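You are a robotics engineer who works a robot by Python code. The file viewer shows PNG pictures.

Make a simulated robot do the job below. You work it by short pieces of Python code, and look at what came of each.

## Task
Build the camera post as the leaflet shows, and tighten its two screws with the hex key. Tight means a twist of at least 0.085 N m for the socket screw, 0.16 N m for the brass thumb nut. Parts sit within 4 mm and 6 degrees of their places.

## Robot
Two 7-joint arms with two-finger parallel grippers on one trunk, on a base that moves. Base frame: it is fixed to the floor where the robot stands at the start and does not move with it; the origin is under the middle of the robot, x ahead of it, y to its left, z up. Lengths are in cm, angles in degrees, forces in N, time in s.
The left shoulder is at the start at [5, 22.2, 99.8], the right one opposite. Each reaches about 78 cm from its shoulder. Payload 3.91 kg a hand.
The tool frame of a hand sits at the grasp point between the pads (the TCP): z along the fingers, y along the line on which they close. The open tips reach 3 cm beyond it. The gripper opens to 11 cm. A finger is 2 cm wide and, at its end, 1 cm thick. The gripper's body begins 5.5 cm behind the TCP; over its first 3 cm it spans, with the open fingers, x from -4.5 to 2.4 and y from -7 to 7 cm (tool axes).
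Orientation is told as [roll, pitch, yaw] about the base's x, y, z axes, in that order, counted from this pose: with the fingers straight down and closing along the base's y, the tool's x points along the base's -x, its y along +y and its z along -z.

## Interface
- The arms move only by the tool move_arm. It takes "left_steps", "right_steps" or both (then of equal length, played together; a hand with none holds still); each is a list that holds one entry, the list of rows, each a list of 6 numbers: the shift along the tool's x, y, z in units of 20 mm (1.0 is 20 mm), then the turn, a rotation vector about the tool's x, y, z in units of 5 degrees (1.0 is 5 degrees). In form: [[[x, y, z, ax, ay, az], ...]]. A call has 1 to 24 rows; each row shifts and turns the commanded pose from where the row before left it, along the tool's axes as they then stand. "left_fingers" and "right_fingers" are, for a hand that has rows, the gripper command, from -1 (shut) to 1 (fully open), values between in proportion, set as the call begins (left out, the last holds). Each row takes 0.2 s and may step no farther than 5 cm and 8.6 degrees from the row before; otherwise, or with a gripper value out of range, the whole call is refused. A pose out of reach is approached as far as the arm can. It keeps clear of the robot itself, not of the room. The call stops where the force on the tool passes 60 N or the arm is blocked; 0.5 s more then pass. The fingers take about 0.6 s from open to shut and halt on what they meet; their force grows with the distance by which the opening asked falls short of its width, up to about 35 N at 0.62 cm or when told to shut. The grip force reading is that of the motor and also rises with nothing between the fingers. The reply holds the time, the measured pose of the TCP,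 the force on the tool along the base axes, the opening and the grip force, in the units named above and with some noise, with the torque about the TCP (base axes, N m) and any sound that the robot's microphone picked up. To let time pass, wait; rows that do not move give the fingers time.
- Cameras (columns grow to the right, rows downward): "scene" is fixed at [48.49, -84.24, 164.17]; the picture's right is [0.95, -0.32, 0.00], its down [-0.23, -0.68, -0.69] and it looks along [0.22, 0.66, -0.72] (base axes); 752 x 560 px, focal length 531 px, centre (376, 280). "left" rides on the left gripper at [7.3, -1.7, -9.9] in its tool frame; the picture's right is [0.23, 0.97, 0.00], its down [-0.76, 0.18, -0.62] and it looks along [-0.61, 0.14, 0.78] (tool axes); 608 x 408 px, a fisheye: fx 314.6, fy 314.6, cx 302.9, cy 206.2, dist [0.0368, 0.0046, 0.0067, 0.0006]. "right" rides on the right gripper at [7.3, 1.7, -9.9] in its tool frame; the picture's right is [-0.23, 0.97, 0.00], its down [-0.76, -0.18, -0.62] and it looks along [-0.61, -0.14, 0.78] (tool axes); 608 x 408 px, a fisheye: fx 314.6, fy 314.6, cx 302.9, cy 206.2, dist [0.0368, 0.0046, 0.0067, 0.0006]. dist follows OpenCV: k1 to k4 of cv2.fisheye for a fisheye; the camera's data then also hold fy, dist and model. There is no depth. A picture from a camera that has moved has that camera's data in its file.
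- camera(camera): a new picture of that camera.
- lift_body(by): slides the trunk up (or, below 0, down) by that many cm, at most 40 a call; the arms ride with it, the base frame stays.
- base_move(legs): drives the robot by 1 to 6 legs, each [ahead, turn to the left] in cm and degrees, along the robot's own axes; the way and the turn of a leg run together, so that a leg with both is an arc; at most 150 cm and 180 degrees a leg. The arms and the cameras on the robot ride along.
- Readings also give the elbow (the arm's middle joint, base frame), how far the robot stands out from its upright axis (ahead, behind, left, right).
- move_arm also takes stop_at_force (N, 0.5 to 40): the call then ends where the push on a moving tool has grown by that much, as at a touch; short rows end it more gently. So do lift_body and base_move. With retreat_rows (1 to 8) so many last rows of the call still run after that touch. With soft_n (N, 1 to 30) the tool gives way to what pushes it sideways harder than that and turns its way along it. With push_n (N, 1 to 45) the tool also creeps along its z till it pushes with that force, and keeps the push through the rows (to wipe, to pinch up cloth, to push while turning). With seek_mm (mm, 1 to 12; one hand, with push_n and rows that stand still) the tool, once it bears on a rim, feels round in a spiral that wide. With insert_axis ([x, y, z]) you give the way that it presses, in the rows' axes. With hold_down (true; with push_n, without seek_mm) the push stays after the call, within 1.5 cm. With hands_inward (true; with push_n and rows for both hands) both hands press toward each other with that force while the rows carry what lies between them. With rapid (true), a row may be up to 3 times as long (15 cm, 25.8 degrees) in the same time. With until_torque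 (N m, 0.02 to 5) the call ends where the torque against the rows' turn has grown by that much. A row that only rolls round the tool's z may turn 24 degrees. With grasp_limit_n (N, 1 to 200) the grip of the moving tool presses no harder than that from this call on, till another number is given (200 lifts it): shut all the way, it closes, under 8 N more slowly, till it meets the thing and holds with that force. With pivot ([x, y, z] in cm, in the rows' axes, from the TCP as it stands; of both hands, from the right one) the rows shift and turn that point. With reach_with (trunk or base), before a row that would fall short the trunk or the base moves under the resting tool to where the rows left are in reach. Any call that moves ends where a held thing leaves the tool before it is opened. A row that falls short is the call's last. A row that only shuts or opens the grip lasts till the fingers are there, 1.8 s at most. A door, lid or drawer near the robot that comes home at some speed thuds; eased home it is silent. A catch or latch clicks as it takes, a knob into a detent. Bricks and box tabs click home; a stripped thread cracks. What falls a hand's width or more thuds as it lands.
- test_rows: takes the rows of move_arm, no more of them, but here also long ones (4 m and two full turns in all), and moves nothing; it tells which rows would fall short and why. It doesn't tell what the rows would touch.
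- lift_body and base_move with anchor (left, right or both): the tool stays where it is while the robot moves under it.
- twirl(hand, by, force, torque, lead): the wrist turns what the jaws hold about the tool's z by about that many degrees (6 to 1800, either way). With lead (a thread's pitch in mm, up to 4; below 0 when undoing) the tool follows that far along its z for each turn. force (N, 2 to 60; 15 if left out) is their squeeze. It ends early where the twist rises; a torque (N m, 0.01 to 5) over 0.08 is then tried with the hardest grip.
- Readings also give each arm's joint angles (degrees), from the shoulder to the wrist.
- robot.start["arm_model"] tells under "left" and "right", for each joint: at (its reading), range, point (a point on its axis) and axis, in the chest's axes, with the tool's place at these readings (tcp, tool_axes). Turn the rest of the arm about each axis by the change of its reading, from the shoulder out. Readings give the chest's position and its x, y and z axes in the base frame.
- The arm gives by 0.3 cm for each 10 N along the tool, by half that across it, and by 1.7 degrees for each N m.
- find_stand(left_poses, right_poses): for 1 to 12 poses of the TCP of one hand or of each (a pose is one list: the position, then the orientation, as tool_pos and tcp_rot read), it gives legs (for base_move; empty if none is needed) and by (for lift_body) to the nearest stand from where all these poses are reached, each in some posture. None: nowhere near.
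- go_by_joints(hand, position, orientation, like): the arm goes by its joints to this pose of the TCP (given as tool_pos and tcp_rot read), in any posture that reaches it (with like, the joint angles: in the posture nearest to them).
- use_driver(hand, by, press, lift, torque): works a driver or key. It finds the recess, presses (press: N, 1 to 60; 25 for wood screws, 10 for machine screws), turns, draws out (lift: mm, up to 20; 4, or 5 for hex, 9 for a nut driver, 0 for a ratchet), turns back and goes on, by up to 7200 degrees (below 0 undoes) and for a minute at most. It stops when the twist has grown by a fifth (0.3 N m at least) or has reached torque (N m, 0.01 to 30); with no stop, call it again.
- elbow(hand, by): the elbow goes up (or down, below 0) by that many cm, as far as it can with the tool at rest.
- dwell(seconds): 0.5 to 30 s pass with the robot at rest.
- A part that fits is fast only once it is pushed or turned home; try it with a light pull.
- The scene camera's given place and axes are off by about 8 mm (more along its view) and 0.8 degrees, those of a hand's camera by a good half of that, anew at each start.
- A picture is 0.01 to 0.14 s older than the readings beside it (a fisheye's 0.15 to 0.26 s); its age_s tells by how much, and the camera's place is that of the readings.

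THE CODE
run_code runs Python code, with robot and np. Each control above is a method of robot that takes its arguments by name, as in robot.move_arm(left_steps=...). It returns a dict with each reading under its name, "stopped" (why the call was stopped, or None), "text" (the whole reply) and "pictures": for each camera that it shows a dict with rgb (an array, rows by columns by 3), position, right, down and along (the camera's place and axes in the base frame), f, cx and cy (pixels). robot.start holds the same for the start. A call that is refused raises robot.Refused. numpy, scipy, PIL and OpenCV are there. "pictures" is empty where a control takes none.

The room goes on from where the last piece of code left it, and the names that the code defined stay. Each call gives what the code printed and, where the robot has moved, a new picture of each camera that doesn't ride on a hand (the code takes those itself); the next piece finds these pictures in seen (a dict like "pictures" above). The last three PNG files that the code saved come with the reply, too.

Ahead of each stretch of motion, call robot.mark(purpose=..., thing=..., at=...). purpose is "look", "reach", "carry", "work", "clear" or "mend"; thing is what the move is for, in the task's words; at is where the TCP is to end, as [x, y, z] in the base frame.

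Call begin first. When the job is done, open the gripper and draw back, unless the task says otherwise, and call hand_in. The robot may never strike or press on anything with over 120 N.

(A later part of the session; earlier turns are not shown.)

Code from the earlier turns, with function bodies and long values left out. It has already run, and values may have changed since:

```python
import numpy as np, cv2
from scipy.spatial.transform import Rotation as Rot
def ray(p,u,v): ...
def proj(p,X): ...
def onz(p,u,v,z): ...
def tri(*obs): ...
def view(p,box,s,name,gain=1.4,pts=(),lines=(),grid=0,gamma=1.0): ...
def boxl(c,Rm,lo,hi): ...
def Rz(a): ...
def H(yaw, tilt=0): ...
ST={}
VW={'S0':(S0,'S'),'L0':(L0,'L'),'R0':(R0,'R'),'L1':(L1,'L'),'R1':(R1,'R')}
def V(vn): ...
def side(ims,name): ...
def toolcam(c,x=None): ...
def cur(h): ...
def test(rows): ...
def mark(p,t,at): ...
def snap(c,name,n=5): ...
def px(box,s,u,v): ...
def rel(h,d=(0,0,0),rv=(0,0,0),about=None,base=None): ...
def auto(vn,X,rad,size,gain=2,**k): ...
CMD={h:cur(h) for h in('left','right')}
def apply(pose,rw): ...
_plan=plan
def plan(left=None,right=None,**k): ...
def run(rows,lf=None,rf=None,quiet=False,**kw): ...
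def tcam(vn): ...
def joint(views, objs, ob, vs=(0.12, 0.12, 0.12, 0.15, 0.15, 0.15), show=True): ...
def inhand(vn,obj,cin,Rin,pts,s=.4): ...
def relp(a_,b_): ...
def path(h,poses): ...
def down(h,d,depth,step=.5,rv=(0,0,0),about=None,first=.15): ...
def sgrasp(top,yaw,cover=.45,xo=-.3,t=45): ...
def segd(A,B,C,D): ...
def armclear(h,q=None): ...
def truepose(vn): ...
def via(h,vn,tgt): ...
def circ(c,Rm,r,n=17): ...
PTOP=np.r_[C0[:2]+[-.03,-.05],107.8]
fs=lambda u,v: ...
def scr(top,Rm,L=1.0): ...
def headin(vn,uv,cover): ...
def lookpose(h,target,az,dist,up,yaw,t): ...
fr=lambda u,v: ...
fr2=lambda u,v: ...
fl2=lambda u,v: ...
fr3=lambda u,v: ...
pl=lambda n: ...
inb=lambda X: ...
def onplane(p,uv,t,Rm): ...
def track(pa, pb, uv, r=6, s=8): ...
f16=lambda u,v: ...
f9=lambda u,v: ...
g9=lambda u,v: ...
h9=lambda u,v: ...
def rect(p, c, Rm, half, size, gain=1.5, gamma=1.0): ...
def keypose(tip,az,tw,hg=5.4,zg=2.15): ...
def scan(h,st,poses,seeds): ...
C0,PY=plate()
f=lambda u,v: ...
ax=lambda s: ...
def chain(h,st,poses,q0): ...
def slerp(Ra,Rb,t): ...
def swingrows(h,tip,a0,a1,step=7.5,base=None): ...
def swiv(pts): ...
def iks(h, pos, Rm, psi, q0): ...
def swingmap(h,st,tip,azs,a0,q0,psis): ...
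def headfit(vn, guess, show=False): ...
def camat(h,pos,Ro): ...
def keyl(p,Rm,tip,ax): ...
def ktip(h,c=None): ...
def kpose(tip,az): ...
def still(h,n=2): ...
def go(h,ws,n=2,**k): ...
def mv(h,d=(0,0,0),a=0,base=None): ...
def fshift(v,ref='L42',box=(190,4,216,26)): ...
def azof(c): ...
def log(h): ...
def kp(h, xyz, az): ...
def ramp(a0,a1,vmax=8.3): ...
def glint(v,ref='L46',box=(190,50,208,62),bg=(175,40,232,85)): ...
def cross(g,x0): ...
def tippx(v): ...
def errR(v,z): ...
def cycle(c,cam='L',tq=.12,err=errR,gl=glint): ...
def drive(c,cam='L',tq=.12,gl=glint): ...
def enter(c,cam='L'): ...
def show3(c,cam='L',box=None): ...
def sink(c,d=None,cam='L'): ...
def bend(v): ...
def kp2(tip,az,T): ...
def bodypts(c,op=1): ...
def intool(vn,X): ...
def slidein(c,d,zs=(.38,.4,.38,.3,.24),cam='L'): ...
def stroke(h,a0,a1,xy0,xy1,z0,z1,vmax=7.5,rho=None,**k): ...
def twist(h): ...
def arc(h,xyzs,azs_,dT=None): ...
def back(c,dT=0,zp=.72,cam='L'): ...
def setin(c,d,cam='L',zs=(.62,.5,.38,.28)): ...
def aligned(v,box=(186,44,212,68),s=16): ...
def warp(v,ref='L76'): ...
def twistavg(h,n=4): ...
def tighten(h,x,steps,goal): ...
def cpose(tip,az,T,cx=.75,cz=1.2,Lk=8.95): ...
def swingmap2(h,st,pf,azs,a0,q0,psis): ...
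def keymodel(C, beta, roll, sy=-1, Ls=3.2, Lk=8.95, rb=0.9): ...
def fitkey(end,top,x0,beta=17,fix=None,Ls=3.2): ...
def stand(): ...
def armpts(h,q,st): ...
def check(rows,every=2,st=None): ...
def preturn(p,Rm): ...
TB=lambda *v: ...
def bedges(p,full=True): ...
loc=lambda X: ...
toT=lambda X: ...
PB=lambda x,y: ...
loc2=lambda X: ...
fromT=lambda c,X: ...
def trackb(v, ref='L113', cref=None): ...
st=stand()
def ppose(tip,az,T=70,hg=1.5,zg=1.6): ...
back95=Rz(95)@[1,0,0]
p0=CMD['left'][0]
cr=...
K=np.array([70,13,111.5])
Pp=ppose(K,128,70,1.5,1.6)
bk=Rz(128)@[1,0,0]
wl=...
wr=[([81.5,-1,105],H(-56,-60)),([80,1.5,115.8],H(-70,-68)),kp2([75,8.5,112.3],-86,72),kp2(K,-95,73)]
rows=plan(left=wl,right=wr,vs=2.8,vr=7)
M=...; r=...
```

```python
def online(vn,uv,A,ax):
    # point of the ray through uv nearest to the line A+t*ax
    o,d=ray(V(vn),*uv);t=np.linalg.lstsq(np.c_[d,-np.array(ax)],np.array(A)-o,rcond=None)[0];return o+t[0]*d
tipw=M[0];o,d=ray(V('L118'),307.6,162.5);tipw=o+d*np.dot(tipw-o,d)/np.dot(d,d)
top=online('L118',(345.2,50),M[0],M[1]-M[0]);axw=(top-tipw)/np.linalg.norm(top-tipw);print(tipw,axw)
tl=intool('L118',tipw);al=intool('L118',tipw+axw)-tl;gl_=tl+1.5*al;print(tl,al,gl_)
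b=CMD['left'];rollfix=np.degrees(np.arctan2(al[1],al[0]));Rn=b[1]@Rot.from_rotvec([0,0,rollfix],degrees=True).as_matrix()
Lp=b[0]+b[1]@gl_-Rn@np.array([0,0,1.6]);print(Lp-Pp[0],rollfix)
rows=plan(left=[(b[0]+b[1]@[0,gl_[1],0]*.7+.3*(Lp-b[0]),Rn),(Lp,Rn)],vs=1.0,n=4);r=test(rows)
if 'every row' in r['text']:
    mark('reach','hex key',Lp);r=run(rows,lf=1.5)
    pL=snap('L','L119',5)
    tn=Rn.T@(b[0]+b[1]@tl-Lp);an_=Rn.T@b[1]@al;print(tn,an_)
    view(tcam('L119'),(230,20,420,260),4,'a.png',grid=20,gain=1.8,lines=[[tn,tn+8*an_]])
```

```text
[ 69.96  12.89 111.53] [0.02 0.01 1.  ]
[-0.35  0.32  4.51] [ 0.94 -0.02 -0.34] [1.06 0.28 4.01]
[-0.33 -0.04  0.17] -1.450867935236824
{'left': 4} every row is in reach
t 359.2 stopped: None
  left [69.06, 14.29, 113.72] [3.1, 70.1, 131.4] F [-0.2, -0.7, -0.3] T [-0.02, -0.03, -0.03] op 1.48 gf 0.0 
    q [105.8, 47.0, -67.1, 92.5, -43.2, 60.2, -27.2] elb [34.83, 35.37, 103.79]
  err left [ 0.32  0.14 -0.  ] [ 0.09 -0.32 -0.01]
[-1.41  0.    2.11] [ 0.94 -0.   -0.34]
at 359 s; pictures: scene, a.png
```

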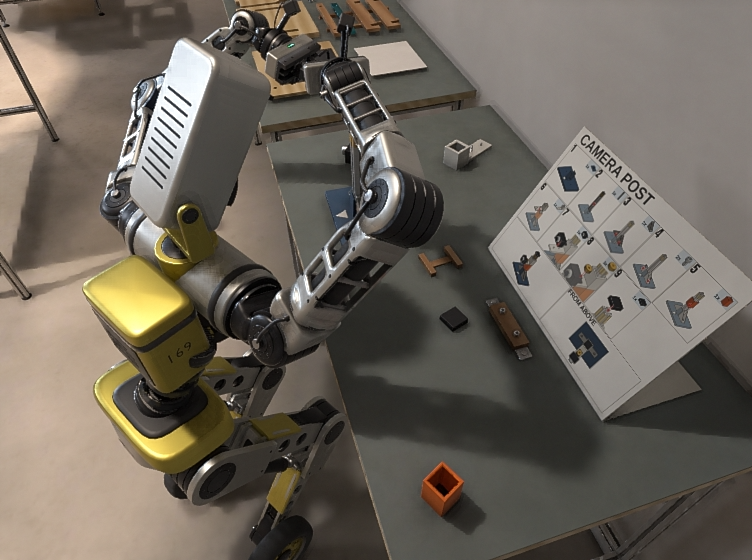

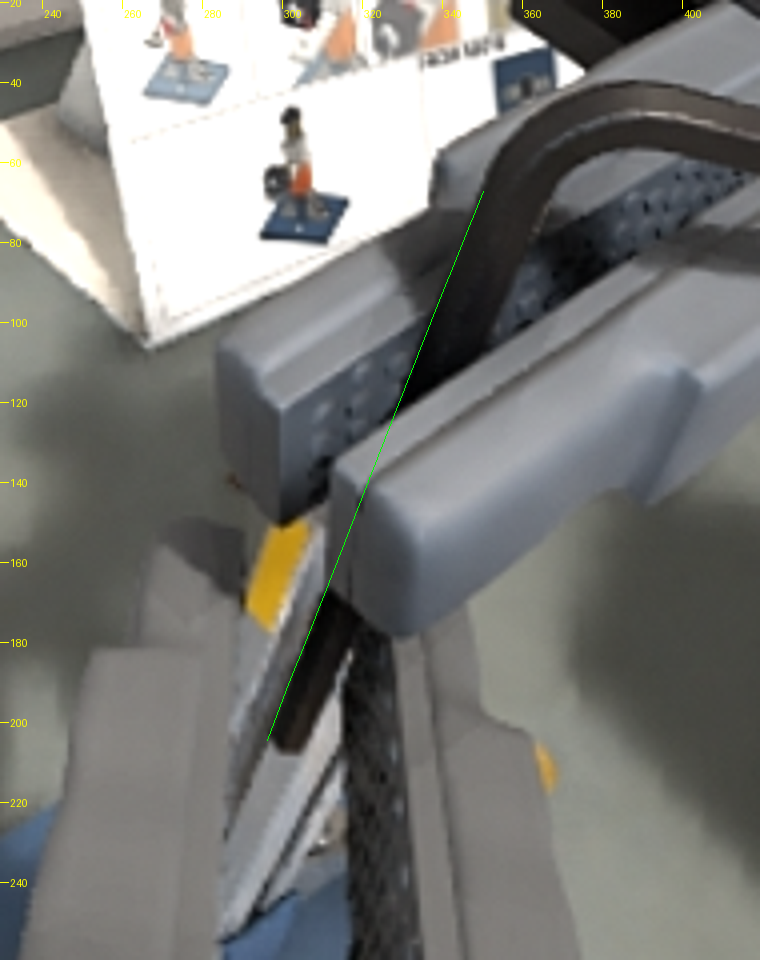

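```python
b=CMD['left'];w=(b[0]+.27*b[1][:,1],b[1])
r=run(path('left',[w]*2),quiet=True);r=run(path('left',[w]*3),lf=0,grasp_limit_n=200)
print('right F',r['right_wrist_force'],r['right_opening'])
if .3<r['left_opening']<.6:
    bl,br=CMD['left'],CMD['right'];AXk=bl[1]@an_
    cL=bl[0]+bl[1]@np.array([0,0,1.6]);cR=br[0]+br[1]@np.array([0,0,1.7])
    u=np.cumsum([0,0,.5,1,1,1,1,1,.5]);u=u/u[-1]
    rows={**path('left',[rel('left',(0,0,0),-42*k*AXk,cL,base=bl) for k in u]),**path('right',[rel('right',-.3*k*AXk+Rz(-95+39*k)@[-.3*k,0,0],39*k*AXk,cR,base=br) for k in u])}
    r=test(rows)
    if 'every row' in r['text']:
        mark('work','hex key, turn it for the corner grip',CMD['left'][0]);r=run(rows,rf=1.8)
        pL=snap('L','L120',5);pR=snap('R','R120',5)
        view(pL,(230,0,480,260),3.6,'a.png',grid=20,gain=1.8)
        view(tcam('R120'),(180,50,400,270),4.4,'b.png',grid=20,gain=1.8,lines=[keymodel([3.5,0,.3],16,-30,Ls=3.3)])
```

```text
t 360.9 stopped: None
  left [68.65, 14.06, 113.67] [3.9, 69.8, 132.5] F [0.9, 0.6, 0.3] T [-0.02, 0.02, -0.01] op 0.43 gf 35.0 
    q [106.2, 47.1, -67.1, 92.9, -43.3, 60.4, -26.3] elb [35.1, 35.26, 104.07]
  err left [ 0.12  0.08 -0.06] [0.13 0.08 0.34]
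right F [-0.2, -1.0, -0.2] 0.46
{'left': 9, 'right': 9} every row is in reach
t 363.4 stopped: None
  left [69.54, 14.26, 113.58] [4.0, 70.8, 90.3] F [0.7, -0.5, 0.3] T [0.01, -0.04, 0.0] op 0.43 gf 35.3 
    q [103.4, 21.5, -61.7, 49.3, -25.8, 105.6, -58.4] elb [46.57, 29.02, 104.4]
  right [70.49, 11.91, 117.12] [-1.5, 74.2, -57.5] F [0.7, -0.5, -0.1] T [-0.02, -0.01, -0.01] op 1.84 gf 0.2 
    q [113.6, 26.0, -76.8, 74.8, -27.8, 57.3, -41.0] elb [77.04, -28.39, 108.44]
  err left [-0.02 -0.04 -0.12] [0.13 0.15 0.03]
  err right [-0.25 -0.   -0.09] [ 0.17  0.31 -0.05]
at 363 s; pictures: scene, a.png, b.png
```

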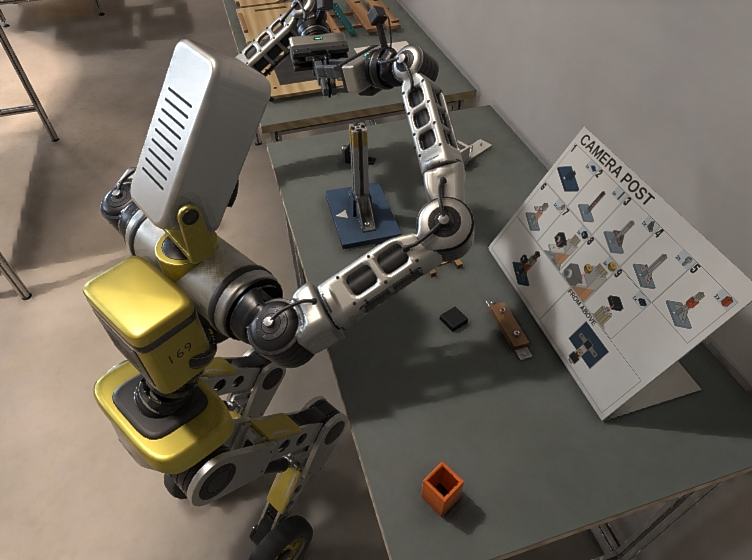

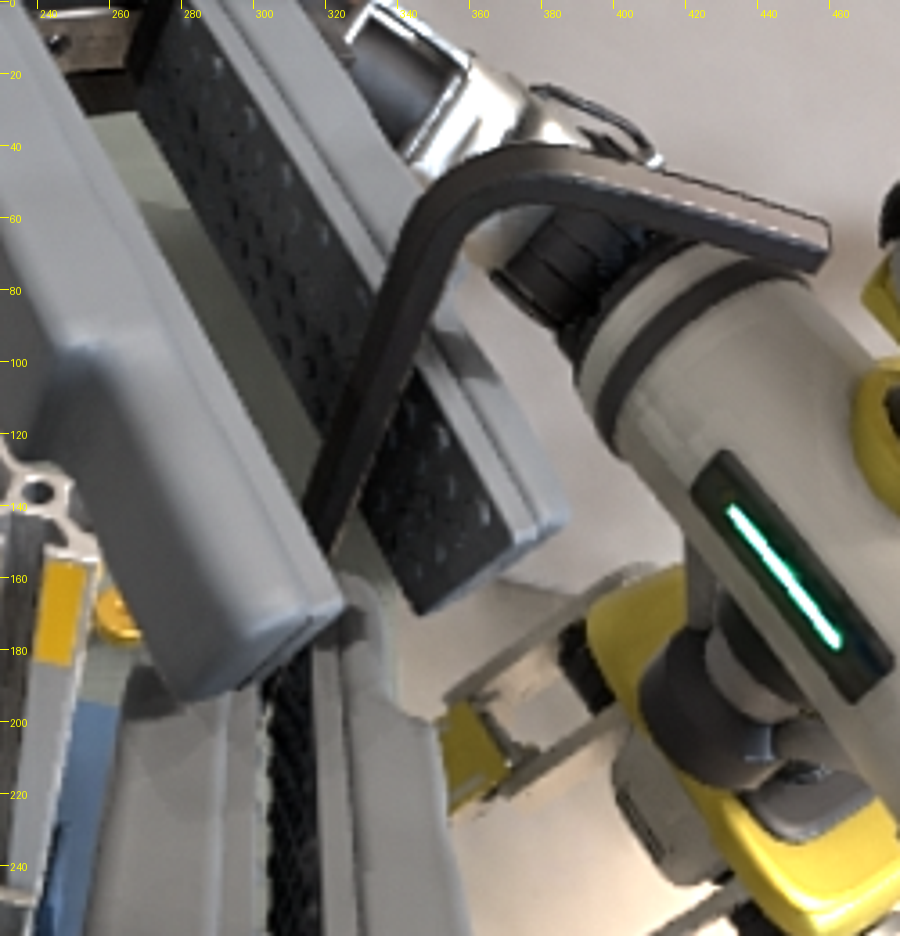

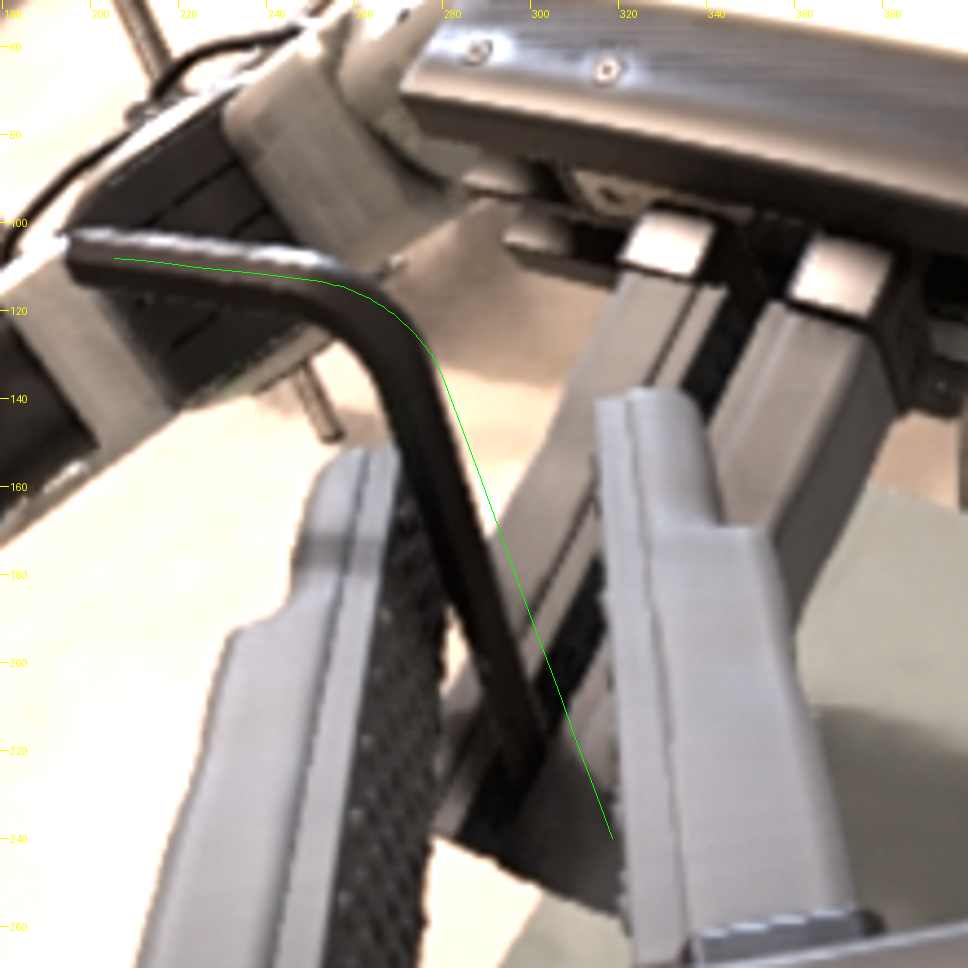

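```python
b=CMD['right'];Rn=b[1]@Rot.from_rotvec([0,0,1.6],degrees=True).as_matrix();w=(b[0]-.45*b[1][:,1],Rn)
r=run(path('right',[((b[0]+w[0])/2,Rn),w]),quiet=True,rf=1.2)
snap('R','R121',3)
r=run(path('right',[w]*3),rf=0);print('left F',r['left_wrist_force'],r['left_opening'])
pR=snap('R','R122',4)
side([view(tcam(v),(180,80,360,250),4,None,grid=20,gain=1.8,lines=[keymodel([3.5,0,.3],16,-30,Ls=3.3)]) for v in('R121','R122')],'b.png')
```

```text
t 365.2 stopped: None
  right [70.49, 11.5, 117.13] [-7.8, 73.6, -64.0] F [-2.0, -2.4, 0.5] T [-0.1, 0.1, 0.05] op 0.41 gf 35.1 
    q [114.3, 26.5, -77.3, 75.7, -27.6, 57.2, -38.7] elb [76.79, -28.68, 108.71]
  err right [ 0.12 -0.16 -0.08] [-0.34  0.27 -0.06]
left F [1.7, 0.6, 0.4] 0.43
at 365 s; pictures: scene, b.png
```

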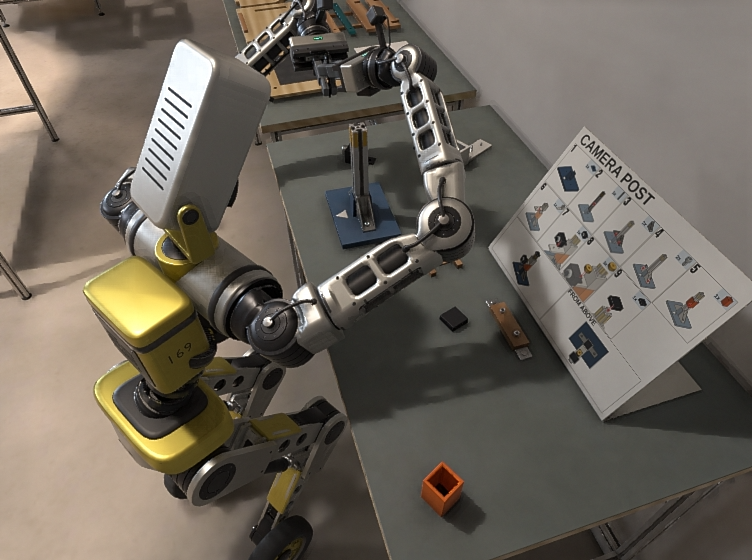

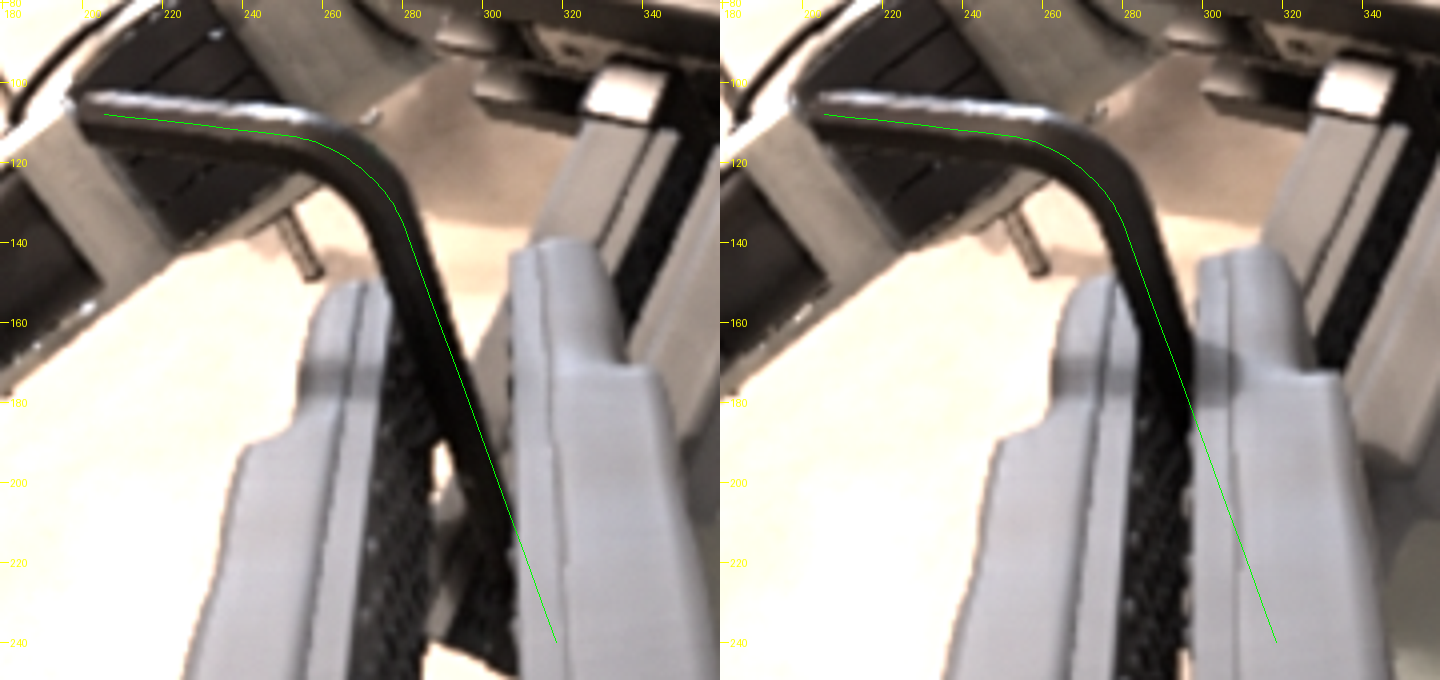

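```python
import inspect, time
snap('L','L121');snap('R','R123');snap('S','S123',3)
from PIL import Image
Image.fromarray(VW['L121'][0]['rgb'].astype('uint8')).resize((1216,816),Image.LANCZOS).save('a.png')
Image.fromarray(VW['R123'][0]['rgb'].astype('uint8')).resize((1216,816),Image.LANCZOS).save('b.png')
Image.fromarray(VW['S123'][0]['rgb'].astype('uint8')).resize((1504,1120),Image.LANCZOS).save('c.png')
print(ST['text'])
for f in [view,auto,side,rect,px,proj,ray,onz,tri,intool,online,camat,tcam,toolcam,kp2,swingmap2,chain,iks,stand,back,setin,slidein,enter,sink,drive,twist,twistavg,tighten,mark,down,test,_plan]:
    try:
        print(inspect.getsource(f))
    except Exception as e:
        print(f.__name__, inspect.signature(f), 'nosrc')
```

```text
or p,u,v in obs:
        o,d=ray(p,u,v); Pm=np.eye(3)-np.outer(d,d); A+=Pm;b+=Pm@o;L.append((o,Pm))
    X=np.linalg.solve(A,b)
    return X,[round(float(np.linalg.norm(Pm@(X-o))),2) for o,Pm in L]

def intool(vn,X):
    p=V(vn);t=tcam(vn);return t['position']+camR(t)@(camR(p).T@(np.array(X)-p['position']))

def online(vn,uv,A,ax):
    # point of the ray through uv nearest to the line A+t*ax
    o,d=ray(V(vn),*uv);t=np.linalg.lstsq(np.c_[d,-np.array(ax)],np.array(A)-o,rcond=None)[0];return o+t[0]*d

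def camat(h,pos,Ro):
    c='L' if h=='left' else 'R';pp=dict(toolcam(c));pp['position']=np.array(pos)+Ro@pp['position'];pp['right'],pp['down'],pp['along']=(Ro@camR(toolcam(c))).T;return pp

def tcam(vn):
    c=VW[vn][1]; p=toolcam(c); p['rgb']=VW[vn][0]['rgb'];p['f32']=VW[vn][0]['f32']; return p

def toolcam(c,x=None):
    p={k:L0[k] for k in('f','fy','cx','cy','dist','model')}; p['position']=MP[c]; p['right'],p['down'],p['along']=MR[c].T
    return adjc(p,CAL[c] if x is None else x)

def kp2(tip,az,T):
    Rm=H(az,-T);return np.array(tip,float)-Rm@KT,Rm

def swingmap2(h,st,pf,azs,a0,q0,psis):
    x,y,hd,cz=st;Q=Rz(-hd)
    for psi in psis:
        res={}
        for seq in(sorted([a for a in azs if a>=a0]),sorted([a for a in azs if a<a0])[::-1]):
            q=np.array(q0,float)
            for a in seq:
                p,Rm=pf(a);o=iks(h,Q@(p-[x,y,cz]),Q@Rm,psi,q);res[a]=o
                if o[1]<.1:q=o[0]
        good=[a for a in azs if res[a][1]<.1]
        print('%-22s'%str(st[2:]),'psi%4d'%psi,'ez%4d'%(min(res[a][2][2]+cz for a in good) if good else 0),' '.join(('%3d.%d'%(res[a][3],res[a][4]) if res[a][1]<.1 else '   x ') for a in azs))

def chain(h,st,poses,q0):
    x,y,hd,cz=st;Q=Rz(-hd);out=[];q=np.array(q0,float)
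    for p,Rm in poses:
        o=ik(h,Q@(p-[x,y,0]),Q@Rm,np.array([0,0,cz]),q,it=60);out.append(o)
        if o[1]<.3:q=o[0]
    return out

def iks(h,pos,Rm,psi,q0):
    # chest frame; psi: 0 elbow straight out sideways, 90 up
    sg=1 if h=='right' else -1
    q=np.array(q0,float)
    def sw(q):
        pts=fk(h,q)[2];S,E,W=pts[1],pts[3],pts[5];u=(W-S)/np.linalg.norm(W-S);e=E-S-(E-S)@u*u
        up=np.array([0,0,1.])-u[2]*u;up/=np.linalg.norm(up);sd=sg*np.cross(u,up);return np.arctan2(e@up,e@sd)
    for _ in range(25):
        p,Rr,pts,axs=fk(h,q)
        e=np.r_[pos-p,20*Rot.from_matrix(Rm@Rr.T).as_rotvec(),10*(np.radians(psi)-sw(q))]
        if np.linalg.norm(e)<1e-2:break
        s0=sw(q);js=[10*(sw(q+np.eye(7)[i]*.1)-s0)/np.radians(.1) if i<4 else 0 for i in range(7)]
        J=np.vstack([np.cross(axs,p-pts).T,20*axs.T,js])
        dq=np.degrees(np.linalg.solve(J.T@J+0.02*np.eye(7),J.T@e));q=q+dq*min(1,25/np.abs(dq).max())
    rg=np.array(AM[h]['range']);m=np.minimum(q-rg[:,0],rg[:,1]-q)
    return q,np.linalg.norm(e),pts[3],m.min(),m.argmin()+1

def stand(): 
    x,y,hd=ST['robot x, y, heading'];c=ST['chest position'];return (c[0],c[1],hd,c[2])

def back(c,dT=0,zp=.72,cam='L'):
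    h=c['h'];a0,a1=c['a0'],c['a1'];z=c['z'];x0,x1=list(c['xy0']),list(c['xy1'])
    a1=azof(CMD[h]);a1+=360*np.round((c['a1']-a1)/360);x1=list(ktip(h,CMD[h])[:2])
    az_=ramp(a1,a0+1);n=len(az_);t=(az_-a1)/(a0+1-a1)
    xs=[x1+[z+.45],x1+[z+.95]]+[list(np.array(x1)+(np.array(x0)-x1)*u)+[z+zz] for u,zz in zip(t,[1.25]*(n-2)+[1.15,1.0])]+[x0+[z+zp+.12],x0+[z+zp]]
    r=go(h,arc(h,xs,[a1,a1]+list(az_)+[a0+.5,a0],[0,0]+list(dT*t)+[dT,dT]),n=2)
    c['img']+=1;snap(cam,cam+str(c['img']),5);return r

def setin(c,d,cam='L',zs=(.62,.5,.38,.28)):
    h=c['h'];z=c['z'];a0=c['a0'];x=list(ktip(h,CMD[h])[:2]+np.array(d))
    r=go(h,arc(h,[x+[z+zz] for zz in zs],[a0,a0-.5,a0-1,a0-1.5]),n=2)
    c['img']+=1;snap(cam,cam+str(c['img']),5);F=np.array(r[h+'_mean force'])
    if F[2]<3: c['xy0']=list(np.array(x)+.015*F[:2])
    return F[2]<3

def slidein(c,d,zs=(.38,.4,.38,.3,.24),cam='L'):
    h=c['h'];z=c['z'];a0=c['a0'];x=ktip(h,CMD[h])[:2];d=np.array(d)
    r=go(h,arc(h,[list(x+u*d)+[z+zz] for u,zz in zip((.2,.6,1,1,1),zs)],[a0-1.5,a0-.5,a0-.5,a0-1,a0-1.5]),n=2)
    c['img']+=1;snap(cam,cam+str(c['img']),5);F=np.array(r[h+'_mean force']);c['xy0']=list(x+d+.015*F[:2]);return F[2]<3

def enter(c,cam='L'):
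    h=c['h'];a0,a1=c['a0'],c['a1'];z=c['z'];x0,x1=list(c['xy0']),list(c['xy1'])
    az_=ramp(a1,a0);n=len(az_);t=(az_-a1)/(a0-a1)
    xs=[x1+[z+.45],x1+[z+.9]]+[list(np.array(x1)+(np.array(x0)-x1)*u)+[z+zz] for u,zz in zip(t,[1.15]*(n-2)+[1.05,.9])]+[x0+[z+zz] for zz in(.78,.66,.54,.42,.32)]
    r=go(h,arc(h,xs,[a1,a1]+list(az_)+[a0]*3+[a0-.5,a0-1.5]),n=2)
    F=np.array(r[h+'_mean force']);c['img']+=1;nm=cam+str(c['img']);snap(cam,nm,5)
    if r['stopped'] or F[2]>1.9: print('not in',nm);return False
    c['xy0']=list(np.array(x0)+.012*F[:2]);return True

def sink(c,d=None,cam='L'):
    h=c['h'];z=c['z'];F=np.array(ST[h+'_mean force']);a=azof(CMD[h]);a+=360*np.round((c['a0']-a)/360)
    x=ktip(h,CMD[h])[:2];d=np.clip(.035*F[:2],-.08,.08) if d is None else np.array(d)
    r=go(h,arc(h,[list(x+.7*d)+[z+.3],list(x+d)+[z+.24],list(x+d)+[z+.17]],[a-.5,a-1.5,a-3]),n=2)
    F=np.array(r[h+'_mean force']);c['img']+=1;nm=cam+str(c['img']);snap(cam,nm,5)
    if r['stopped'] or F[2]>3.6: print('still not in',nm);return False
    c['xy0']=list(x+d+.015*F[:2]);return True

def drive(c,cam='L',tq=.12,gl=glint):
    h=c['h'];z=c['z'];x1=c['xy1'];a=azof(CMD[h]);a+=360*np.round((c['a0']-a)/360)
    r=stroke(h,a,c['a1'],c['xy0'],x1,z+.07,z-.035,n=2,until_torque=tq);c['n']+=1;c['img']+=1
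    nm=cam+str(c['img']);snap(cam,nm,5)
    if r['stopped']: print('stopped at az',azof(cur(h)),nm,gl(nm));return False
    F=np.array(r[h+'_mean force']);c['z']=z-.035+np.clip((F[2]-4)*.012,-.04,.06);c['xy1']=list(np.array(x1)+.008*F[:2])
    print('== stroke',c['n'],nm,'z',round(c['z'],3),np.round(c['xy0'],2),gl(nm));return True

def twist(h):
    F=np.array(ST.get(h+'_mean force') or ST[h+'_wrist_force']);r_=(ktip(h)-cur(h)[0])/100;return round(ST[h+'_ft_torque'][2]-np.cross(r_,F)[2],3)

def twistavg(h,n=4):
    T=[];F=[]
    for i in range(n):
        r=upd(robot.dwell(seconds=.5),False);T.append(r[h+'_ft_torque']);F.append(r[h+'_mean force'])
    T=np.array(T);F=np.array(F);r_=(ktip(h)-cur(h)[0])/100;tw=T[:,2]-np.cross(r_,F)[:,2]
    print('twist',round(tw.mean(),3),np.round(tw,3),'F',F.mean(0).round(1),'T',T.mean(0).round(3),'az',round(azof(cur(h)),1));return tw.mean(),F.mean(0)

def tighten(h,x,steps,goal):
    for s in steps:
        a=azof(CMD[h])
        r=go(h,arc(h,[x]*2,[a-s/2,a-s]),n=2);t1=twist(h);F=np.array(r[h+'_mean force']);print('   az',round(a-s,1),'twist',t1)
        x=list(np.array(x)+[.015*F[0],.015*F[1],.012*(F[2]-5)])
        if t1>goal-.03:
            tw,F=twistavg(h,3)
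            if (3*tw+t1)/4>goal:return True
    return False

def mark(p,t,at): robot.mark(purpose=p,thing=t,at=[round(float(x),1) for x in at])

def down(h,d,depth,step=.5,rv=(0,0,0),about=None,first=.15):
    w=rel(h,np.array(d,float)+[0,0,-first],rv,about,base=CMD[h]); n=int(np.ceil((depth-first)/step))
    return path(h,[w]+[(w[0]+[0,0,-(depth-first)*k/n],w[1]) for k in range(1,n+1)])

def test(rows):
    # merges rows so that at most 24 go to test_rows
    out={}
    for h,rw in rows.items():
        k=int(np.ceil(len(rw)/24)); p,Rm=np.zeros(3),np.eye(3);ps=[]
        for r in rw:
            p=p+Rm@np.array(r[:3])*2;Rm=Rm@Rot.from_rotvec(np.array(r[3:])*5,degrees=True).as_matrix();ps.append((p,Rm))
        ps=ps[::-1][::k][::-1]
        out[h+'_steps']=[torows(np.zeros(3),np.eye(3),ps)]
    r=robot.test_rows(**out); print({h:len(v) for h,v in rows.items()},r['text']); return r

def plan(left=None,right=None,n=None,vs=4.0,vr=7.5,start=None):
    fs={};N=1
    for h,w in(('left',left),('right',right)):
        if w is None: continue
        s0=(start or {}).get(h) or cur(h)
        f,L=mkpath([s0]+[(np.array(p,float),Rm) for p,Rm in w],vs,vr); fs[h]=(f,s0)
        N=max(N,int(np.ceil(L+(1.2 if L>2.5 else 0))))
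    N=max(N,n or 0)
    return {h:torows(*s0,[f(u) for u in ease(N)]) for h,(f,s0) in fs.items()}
at 365 s; pictures: a.png, b.png, c.png
```

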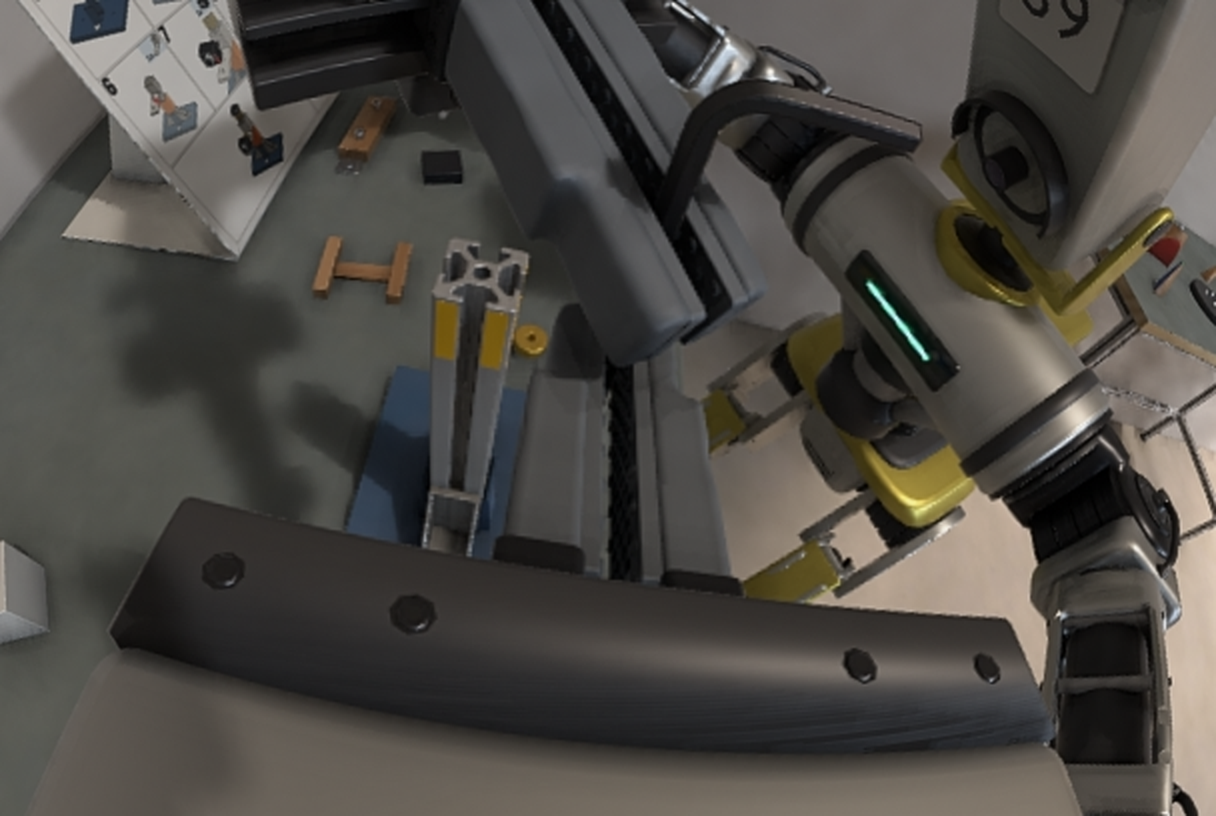

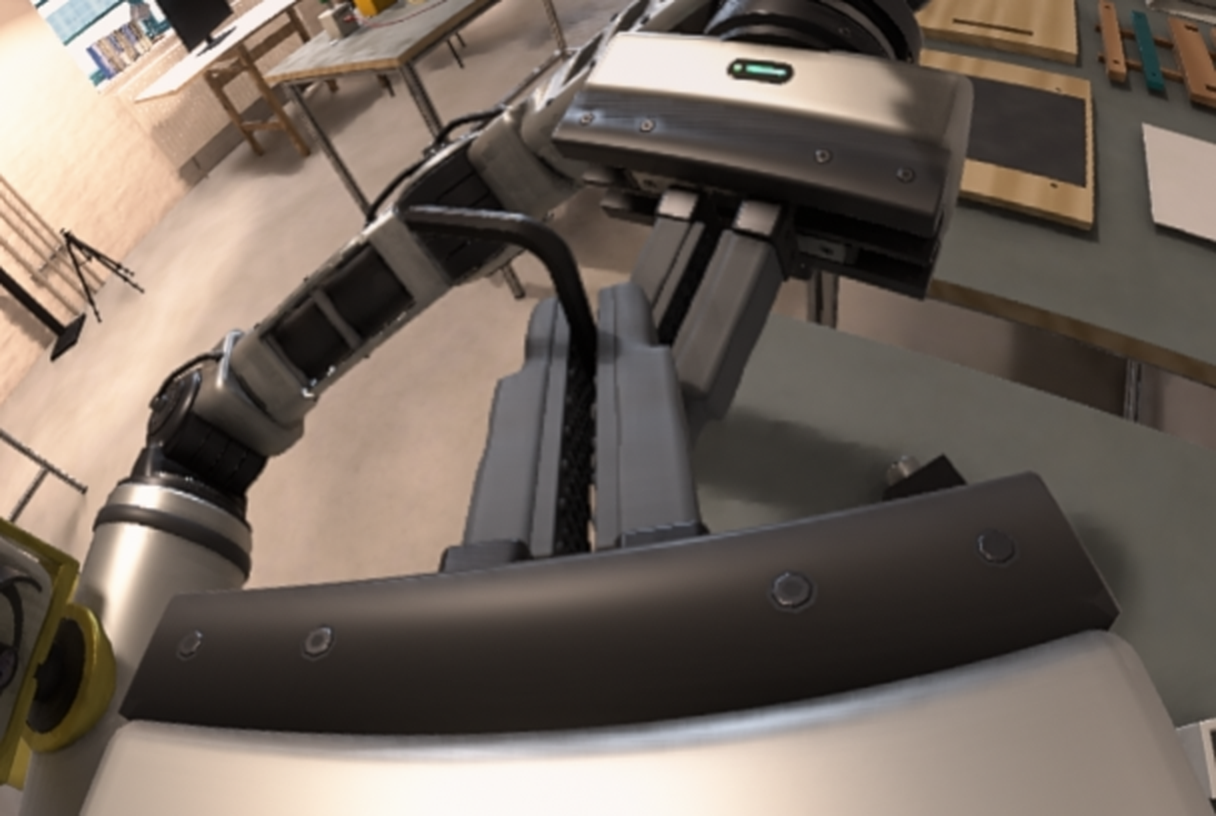

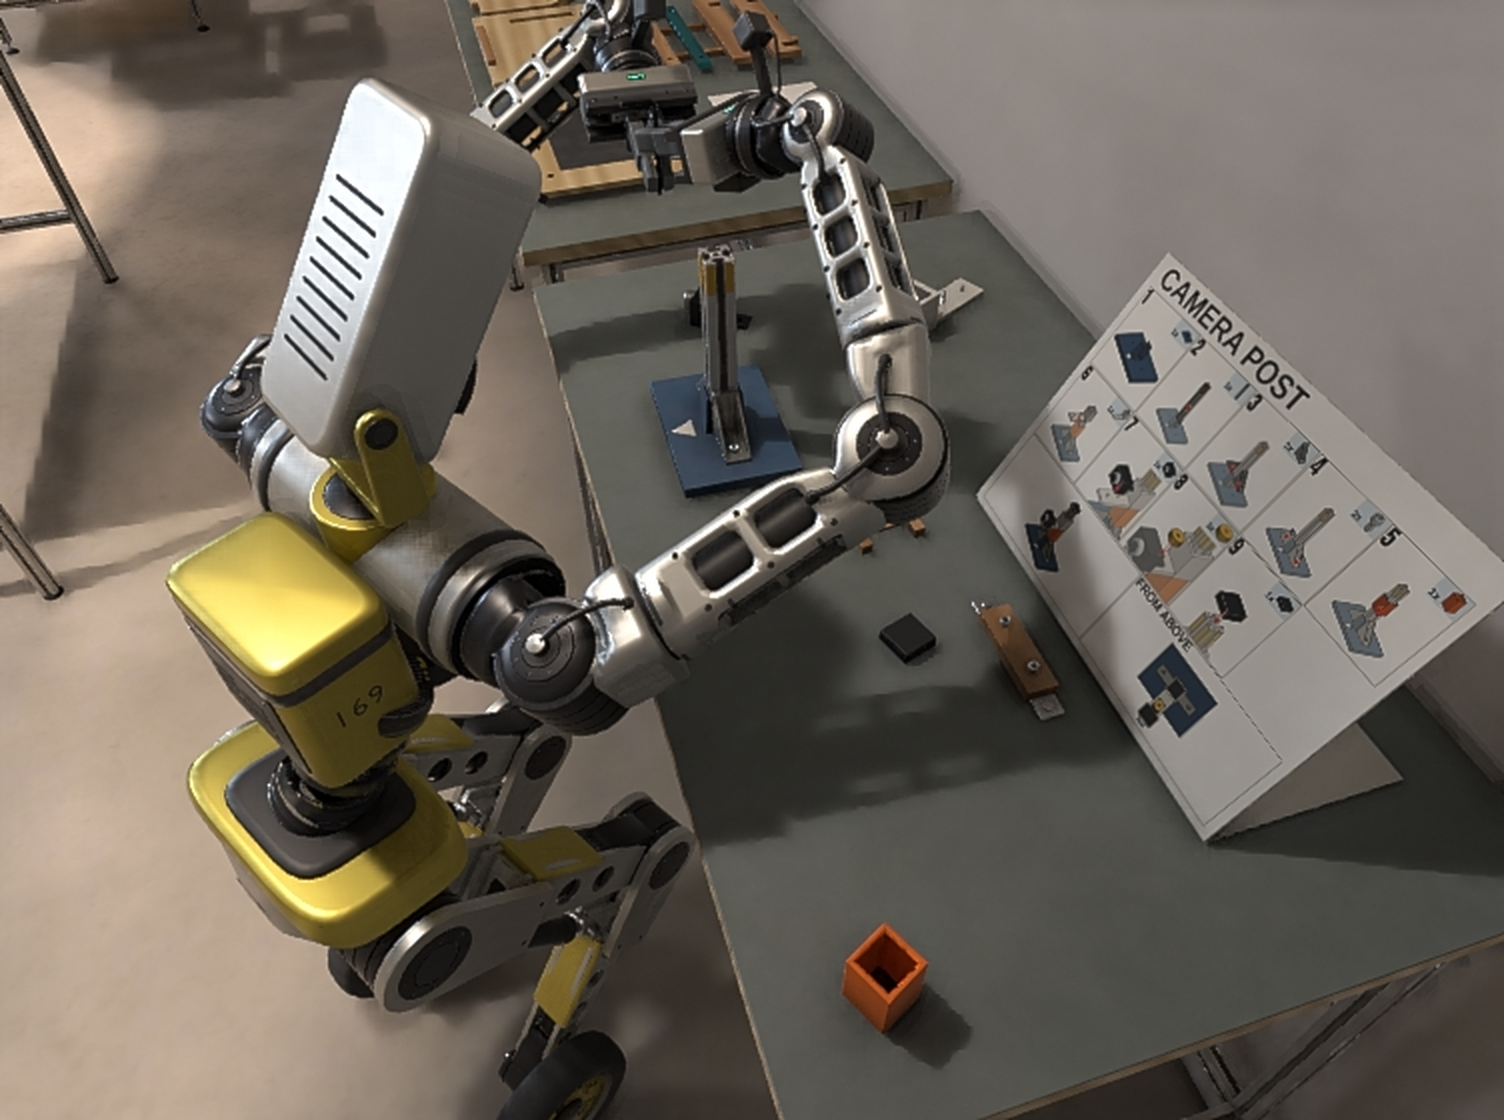

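```python
pr,Rr=cur('right')
KM=keymodel([3.5,0,.3],16,-30,Ls=3.3);Kb=KM@Rr.T+pr;Cb=pr+Rr@[3.5,0,.3]
d=Kb[-1]-Cb;phi=np.degrees(np.arctan2(d[1],d[0]))%360;ax=Cb-Kb[0];ax/=np.linalg.norm(ax)
print('tip',Kb[0],'corner',Cb,'phi',phi,'ax',ax,d)
Kl=np.array([intool('R123',V('R123')['position'])]) 
def fingpts(p,Rm,op):
    P=[]
    for s in(-1,1):
        for z in np.arange(-5.5,3.01,.25):
            th=1.0 if z>1 else 1.5
            for x in np.linspace(-1,1,5):
                for y in(op/2,op/2+th/2,op/2+th):P.append([x,s*y,z])
    return np.array(P)@Rm.T+p
from scipy.spatial import cKDTree
tr=cKDTree(fingpts(pr,Rr,.5))
for T in(62,68,74):
  for cx,cz in((.45,1.3),(.3,1.6),(.2,1.9),(0,1.5),(.45,1.9)):
    Rm=H(phi,-T);p=Cb-Rm@[cx,0,cz]
    print(T,cx,cz,'clear open',tr.query(fingpts(p,Rm,1.6))[0].min().round(2),'shut',tr.query(fingpts(p,Rm,.5))[0].min().round(2),'short end',np.round(Rm.T@(Kb[-1]-p),2))
side([view(tcam('R123'),(180,70,380,270),4,None,1.6,lines=[KM]),view(V('L121'),(290,10,490,210),4,None,1.6,lines=[Kb])],'a.png')
```

```text
tip [ 69.63  12.4  111.46] corner [ 69.9   12.63 120.4 ] phi 183.4707991247018 ax [0.03 0.02 1.  ] [-3.29 -0.2   0.1 ]
62 0.45 1.3 clear open 0.12 shut 0.14 short end [-1.01  0.   -1.66]
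62 0.3 1.6 clear open 0.23 shut 0.44 short end [-1.16  0.   -1.36]
62 0.2 1.9 clear open 0.53 shut 0.62 short end [-1.26  0.   -1.06]
62 0 1.5 clear open 0.45 shut 0.57 short end [-1.46  0.   -1.46]
62 0.45 1.9 clear open 0.42 shut 0.44 short end [-1.01  0.   -1.06]
68 0.45 1.3 clear open 0.17 shut 0.2 short end [-0.69  0.   -1.8 ]
68 0.3 1.6 clear open 0.32 shut 0.45 short end [-0.84  0.   -1.5 ]
68 0.2 1.9 clear open 0.52 shut 0.68 short end [-0.94  0.   -1.2 ]
68 0 1.5 clear open 0.54 shut 0.64 short end [-1.14  0.   -1.6 ]
68 0.45 1.9 clear open 0.35 shut 0.45 short end [-0.69  0.   -1.2 ]
74 0.45 1.3 clear open 0.11 shut 0.35 short end [-0.36  0.   -1.9 ]
74 0.3 1.6 clear open 0.43 shut 0.5 short end [-0.51  0.   -1.6 ]
74 0.2 1.9 clear open 0.57 shut 0.73 short end [-0.61  0.   -1.3 ]
74 0 1.5 clear open 0.6 shut 0.76 short end [-0.81  0.   -1.7 ]
74 0.45 1.9 clear open 0.33 shut 0.54 short end [-0.36  0.   -1.3 ]
at 365 s; pictures: a.png
```

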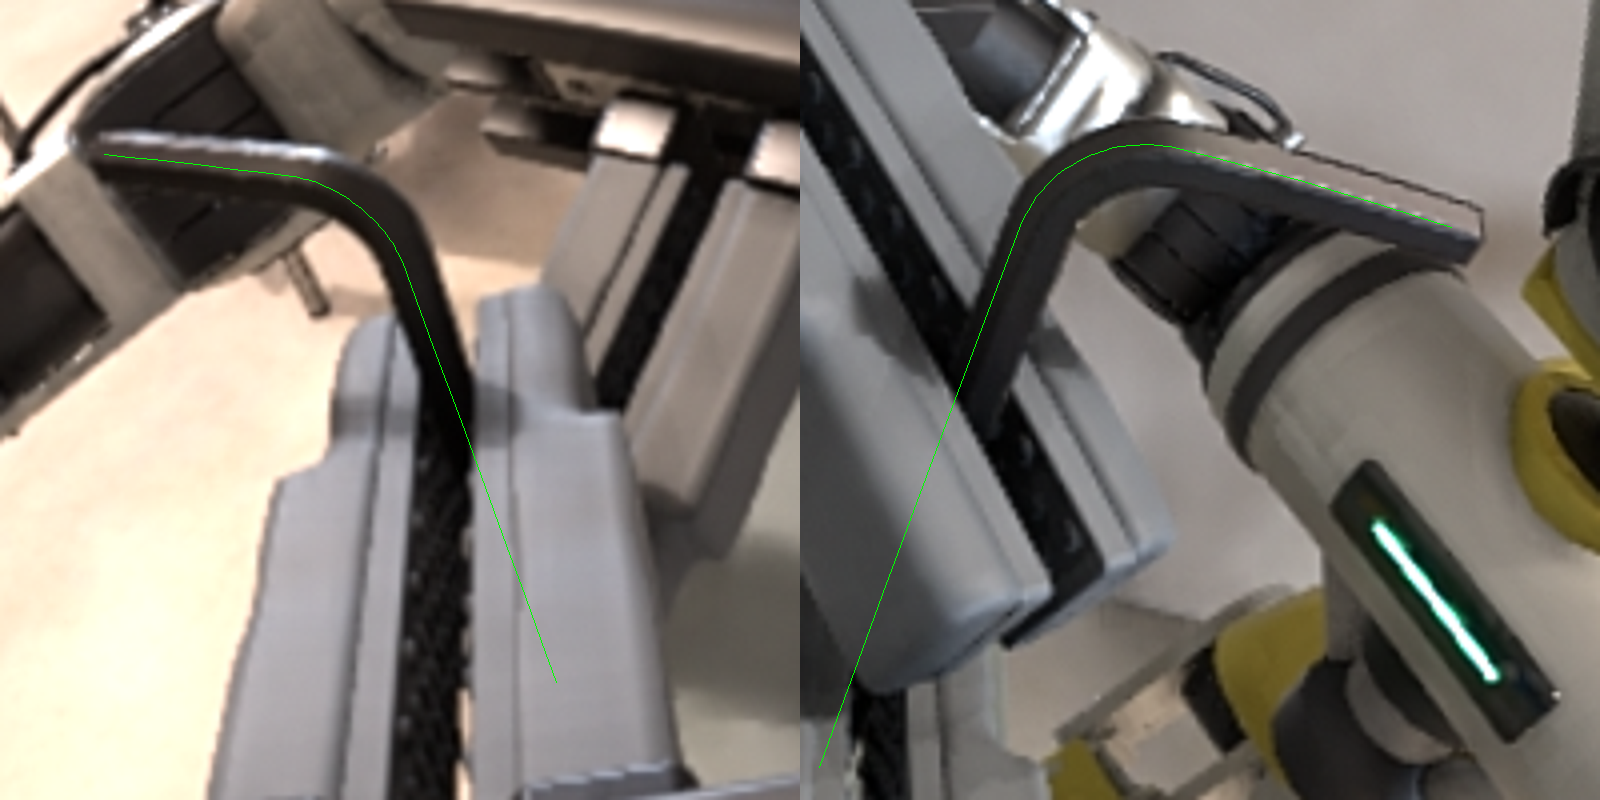

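```python
Qk=Rot.from_rotvec(np.cross([0,0,1],ax)).as_matrix()
CX,CZ,TT=.25,1.8,70
RmF=Qk@H(phi,-TT);pF=Cb-RmF@[CX,0,CZ]
def wp(az,dz,back):
    Rm=Qk@H(az,-TT);e=np.array([np.cos(np.radians(az)),np.sin(np.radians(az)),0]);return Cb-Rm@[CX,0,CZ]+[0,0,dz]+back*e,Rm
pl,Rl=CMD['left']
W=[(pl-2.2*Rl[:,2],Rl),wp(95,-4.8,5.2),wp(120,-1.5,5.8),wp(155,1.6,4.8),wp(180,2.2,2.6),wp(phi,1.0,.9),(pF,RmF)]
rows=plan(left=W,vs=3,vr=7.5)
kd=np.vstack([np.linspace(Kb[i],Kb[i+1],12) for i in range(len(Kb)-1)]);tk=cKDTree(kd)
c=CMD['left']
for i,rw in enumerate(rows['left']):
    c=apply(c,[rw]);P=fingpts(*c,1.8);print(i,np.round(c[0],1),round(azof(c)),'to right fingers',tr.query(P)[0].min().round(2),'key',(tk.query(P)[0].min()-.25).round(2))
check(rows,3);test(rows);
```

```text
0 [ 69.7  16.  114.3] 86 to right fingers 0.7 key 0.51
1 [ 69.5  18.7 115.3] 91 to right fingers 1.34 key 2.93
2 [ 69.   19.6 116.5] 98 to right fingers 1.97 key 3.72
3 [ 68.   19.5 117.5] 105 to right fingers 1.9 key 3.83
4 [ 66.9  19.4 118.5] 113 to right fingers 2.43 key 3.58
5 [ 66.1  19.2 119.4] 120 to right fingers 3.04 key 3.07
6 [ 65.4  18.7 120.2] 127 to right fingers 3.23 key 2.5
7 [ 64.8  17.9 120.9] 135 to right fingers 3.23 key 1.91
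8 [ 64.3  17.  121.6] 142 to right fingers 3.37 key 1.48
9 [ 64.   16.  122.2] 149 to right fingers 3.6 key 1.15
10 [ 64.   15.1 122.5] 157 to right fingers 3.7 key 0.74
11 [ 64.2  14.2 122.8] 164 to right fingers 3.66 key 0.19
12 [ 64.7  13.3 123. ] 172 to right fingers 3.4 key 0.42
13 [ 65.5  12.7 123. ] 179 to right fingers 3.05 key 0.74
14 [ 67.3  12.5 121.8] -177 to right fingers 1.47 key 0.63
15 [ 68.1  12.5 120.8] -177 to right fingers 0.44 key 0.65
0 l [ 70.  16. 114.] elb [ 46.  29. 107.] post 7 e0.0 arms -1
3 l [ 68.  19. 118.] elb [ 40.  33. 107.] post 12 e0.0 arms 1
6 l [ 65.  19. 120.] elb [ 34.  35. 106.] post 14 e0.0 arms 2
9 l [ 64.  16. 122.] elb [ 33.  35. 107.] post 14 e0.0 arms 3
12 l [ 65.  13. 123.] elb [ 34.  33. 111.] post 14 e0.0 arms 2
15 l [ 68.  13. 121.] elb [ 36.  31. 113.] post 11 e0.0 arms -1
{'left': array([129.,  37., -71., 105., -98.,  76.,  53.])}
{'left': 16} every row is in reach
at 365 s; pictures: scene
```

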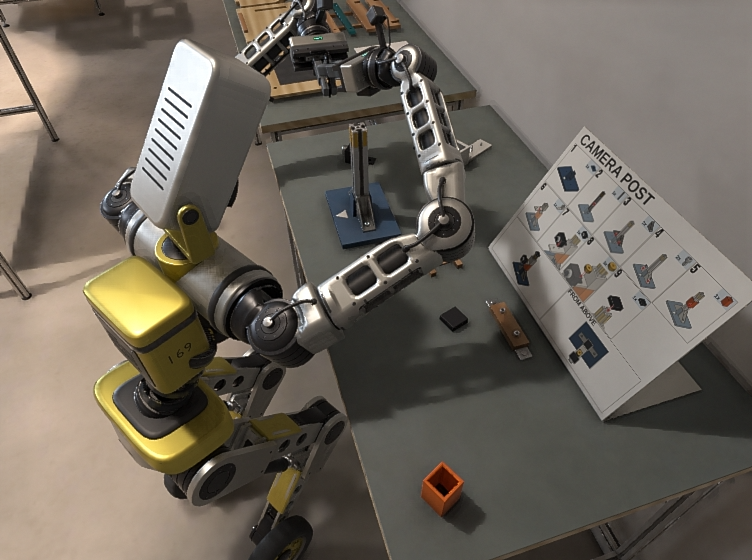

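```python
W=[(pl-2.0*Rl[:,2],Rl),wp(95,-4.8,5.2),wp(120,-1.0,5.8),wp(155,2.8,5.0),wp(180,3.3,2.8),wp(phi,1.9,1.2),wp(phi,.9,.5)]
rows=plan(left=W,vs=2.6,vr=7.5);rows['left']=[[0.]*6]*2+rows['left']+[[0.]*6]
c=CMD['left'];m=[]
for i,rw in enumerate(rows['left']):
    c=apply(c,[rw]);P=fingpts(*c,1.8);m.append((tr.query(P)[0].min().round(2),(tk.query(P)[0].min()-.25).round(2)))
print(np.array(m).T)
mark('reach','hex key',pF)
r=run(rows,lf=1.8)
snap('L','L122');snap('R','R124')
pr,Rr=cur('right');Kb=KM@Rr.T+pr
side([view(V('R124'),(180,40,400,260),4,None,1.6,lines=[Kb]),view(V('L122'),(200,80,420,300),4,None,1.6,lines=[Kb])],'a.png')
```

```text
[[0.67 0.67 0.7  0.77 2.04 1.85 2.24 2.92 3.43 3.67 4.03 4.47 4.79 4.83 4.67 4.43 3.89 2.31 1.36 1.36]
 [0.4  0.4  0.46 2.22 3.74 3.74 3.72 3.12 2.73 2.39 2.14 1.9  1.67 1.41 1.25 1.45 1.49 0.65 0.63 0.63]]
t 369.7 stopped: None
  left [67.51, 12.47, 121.8] [3.2, 68.4, -173.4] F [-0.5, -1.0, -0.2] T [-0.03, 0.02, -0.04] op 1.86 gf 0.1 
    q [146.2, 39.7, -90.5, 104.4, -87.8, 63.1, 52.8] elb [30.08, 29.27, 117.1]
  err left [-0.12 -0.03  0.06] [ 0.15 -0.19  0.14]
at 370 s; pictures: scene, a.png
```

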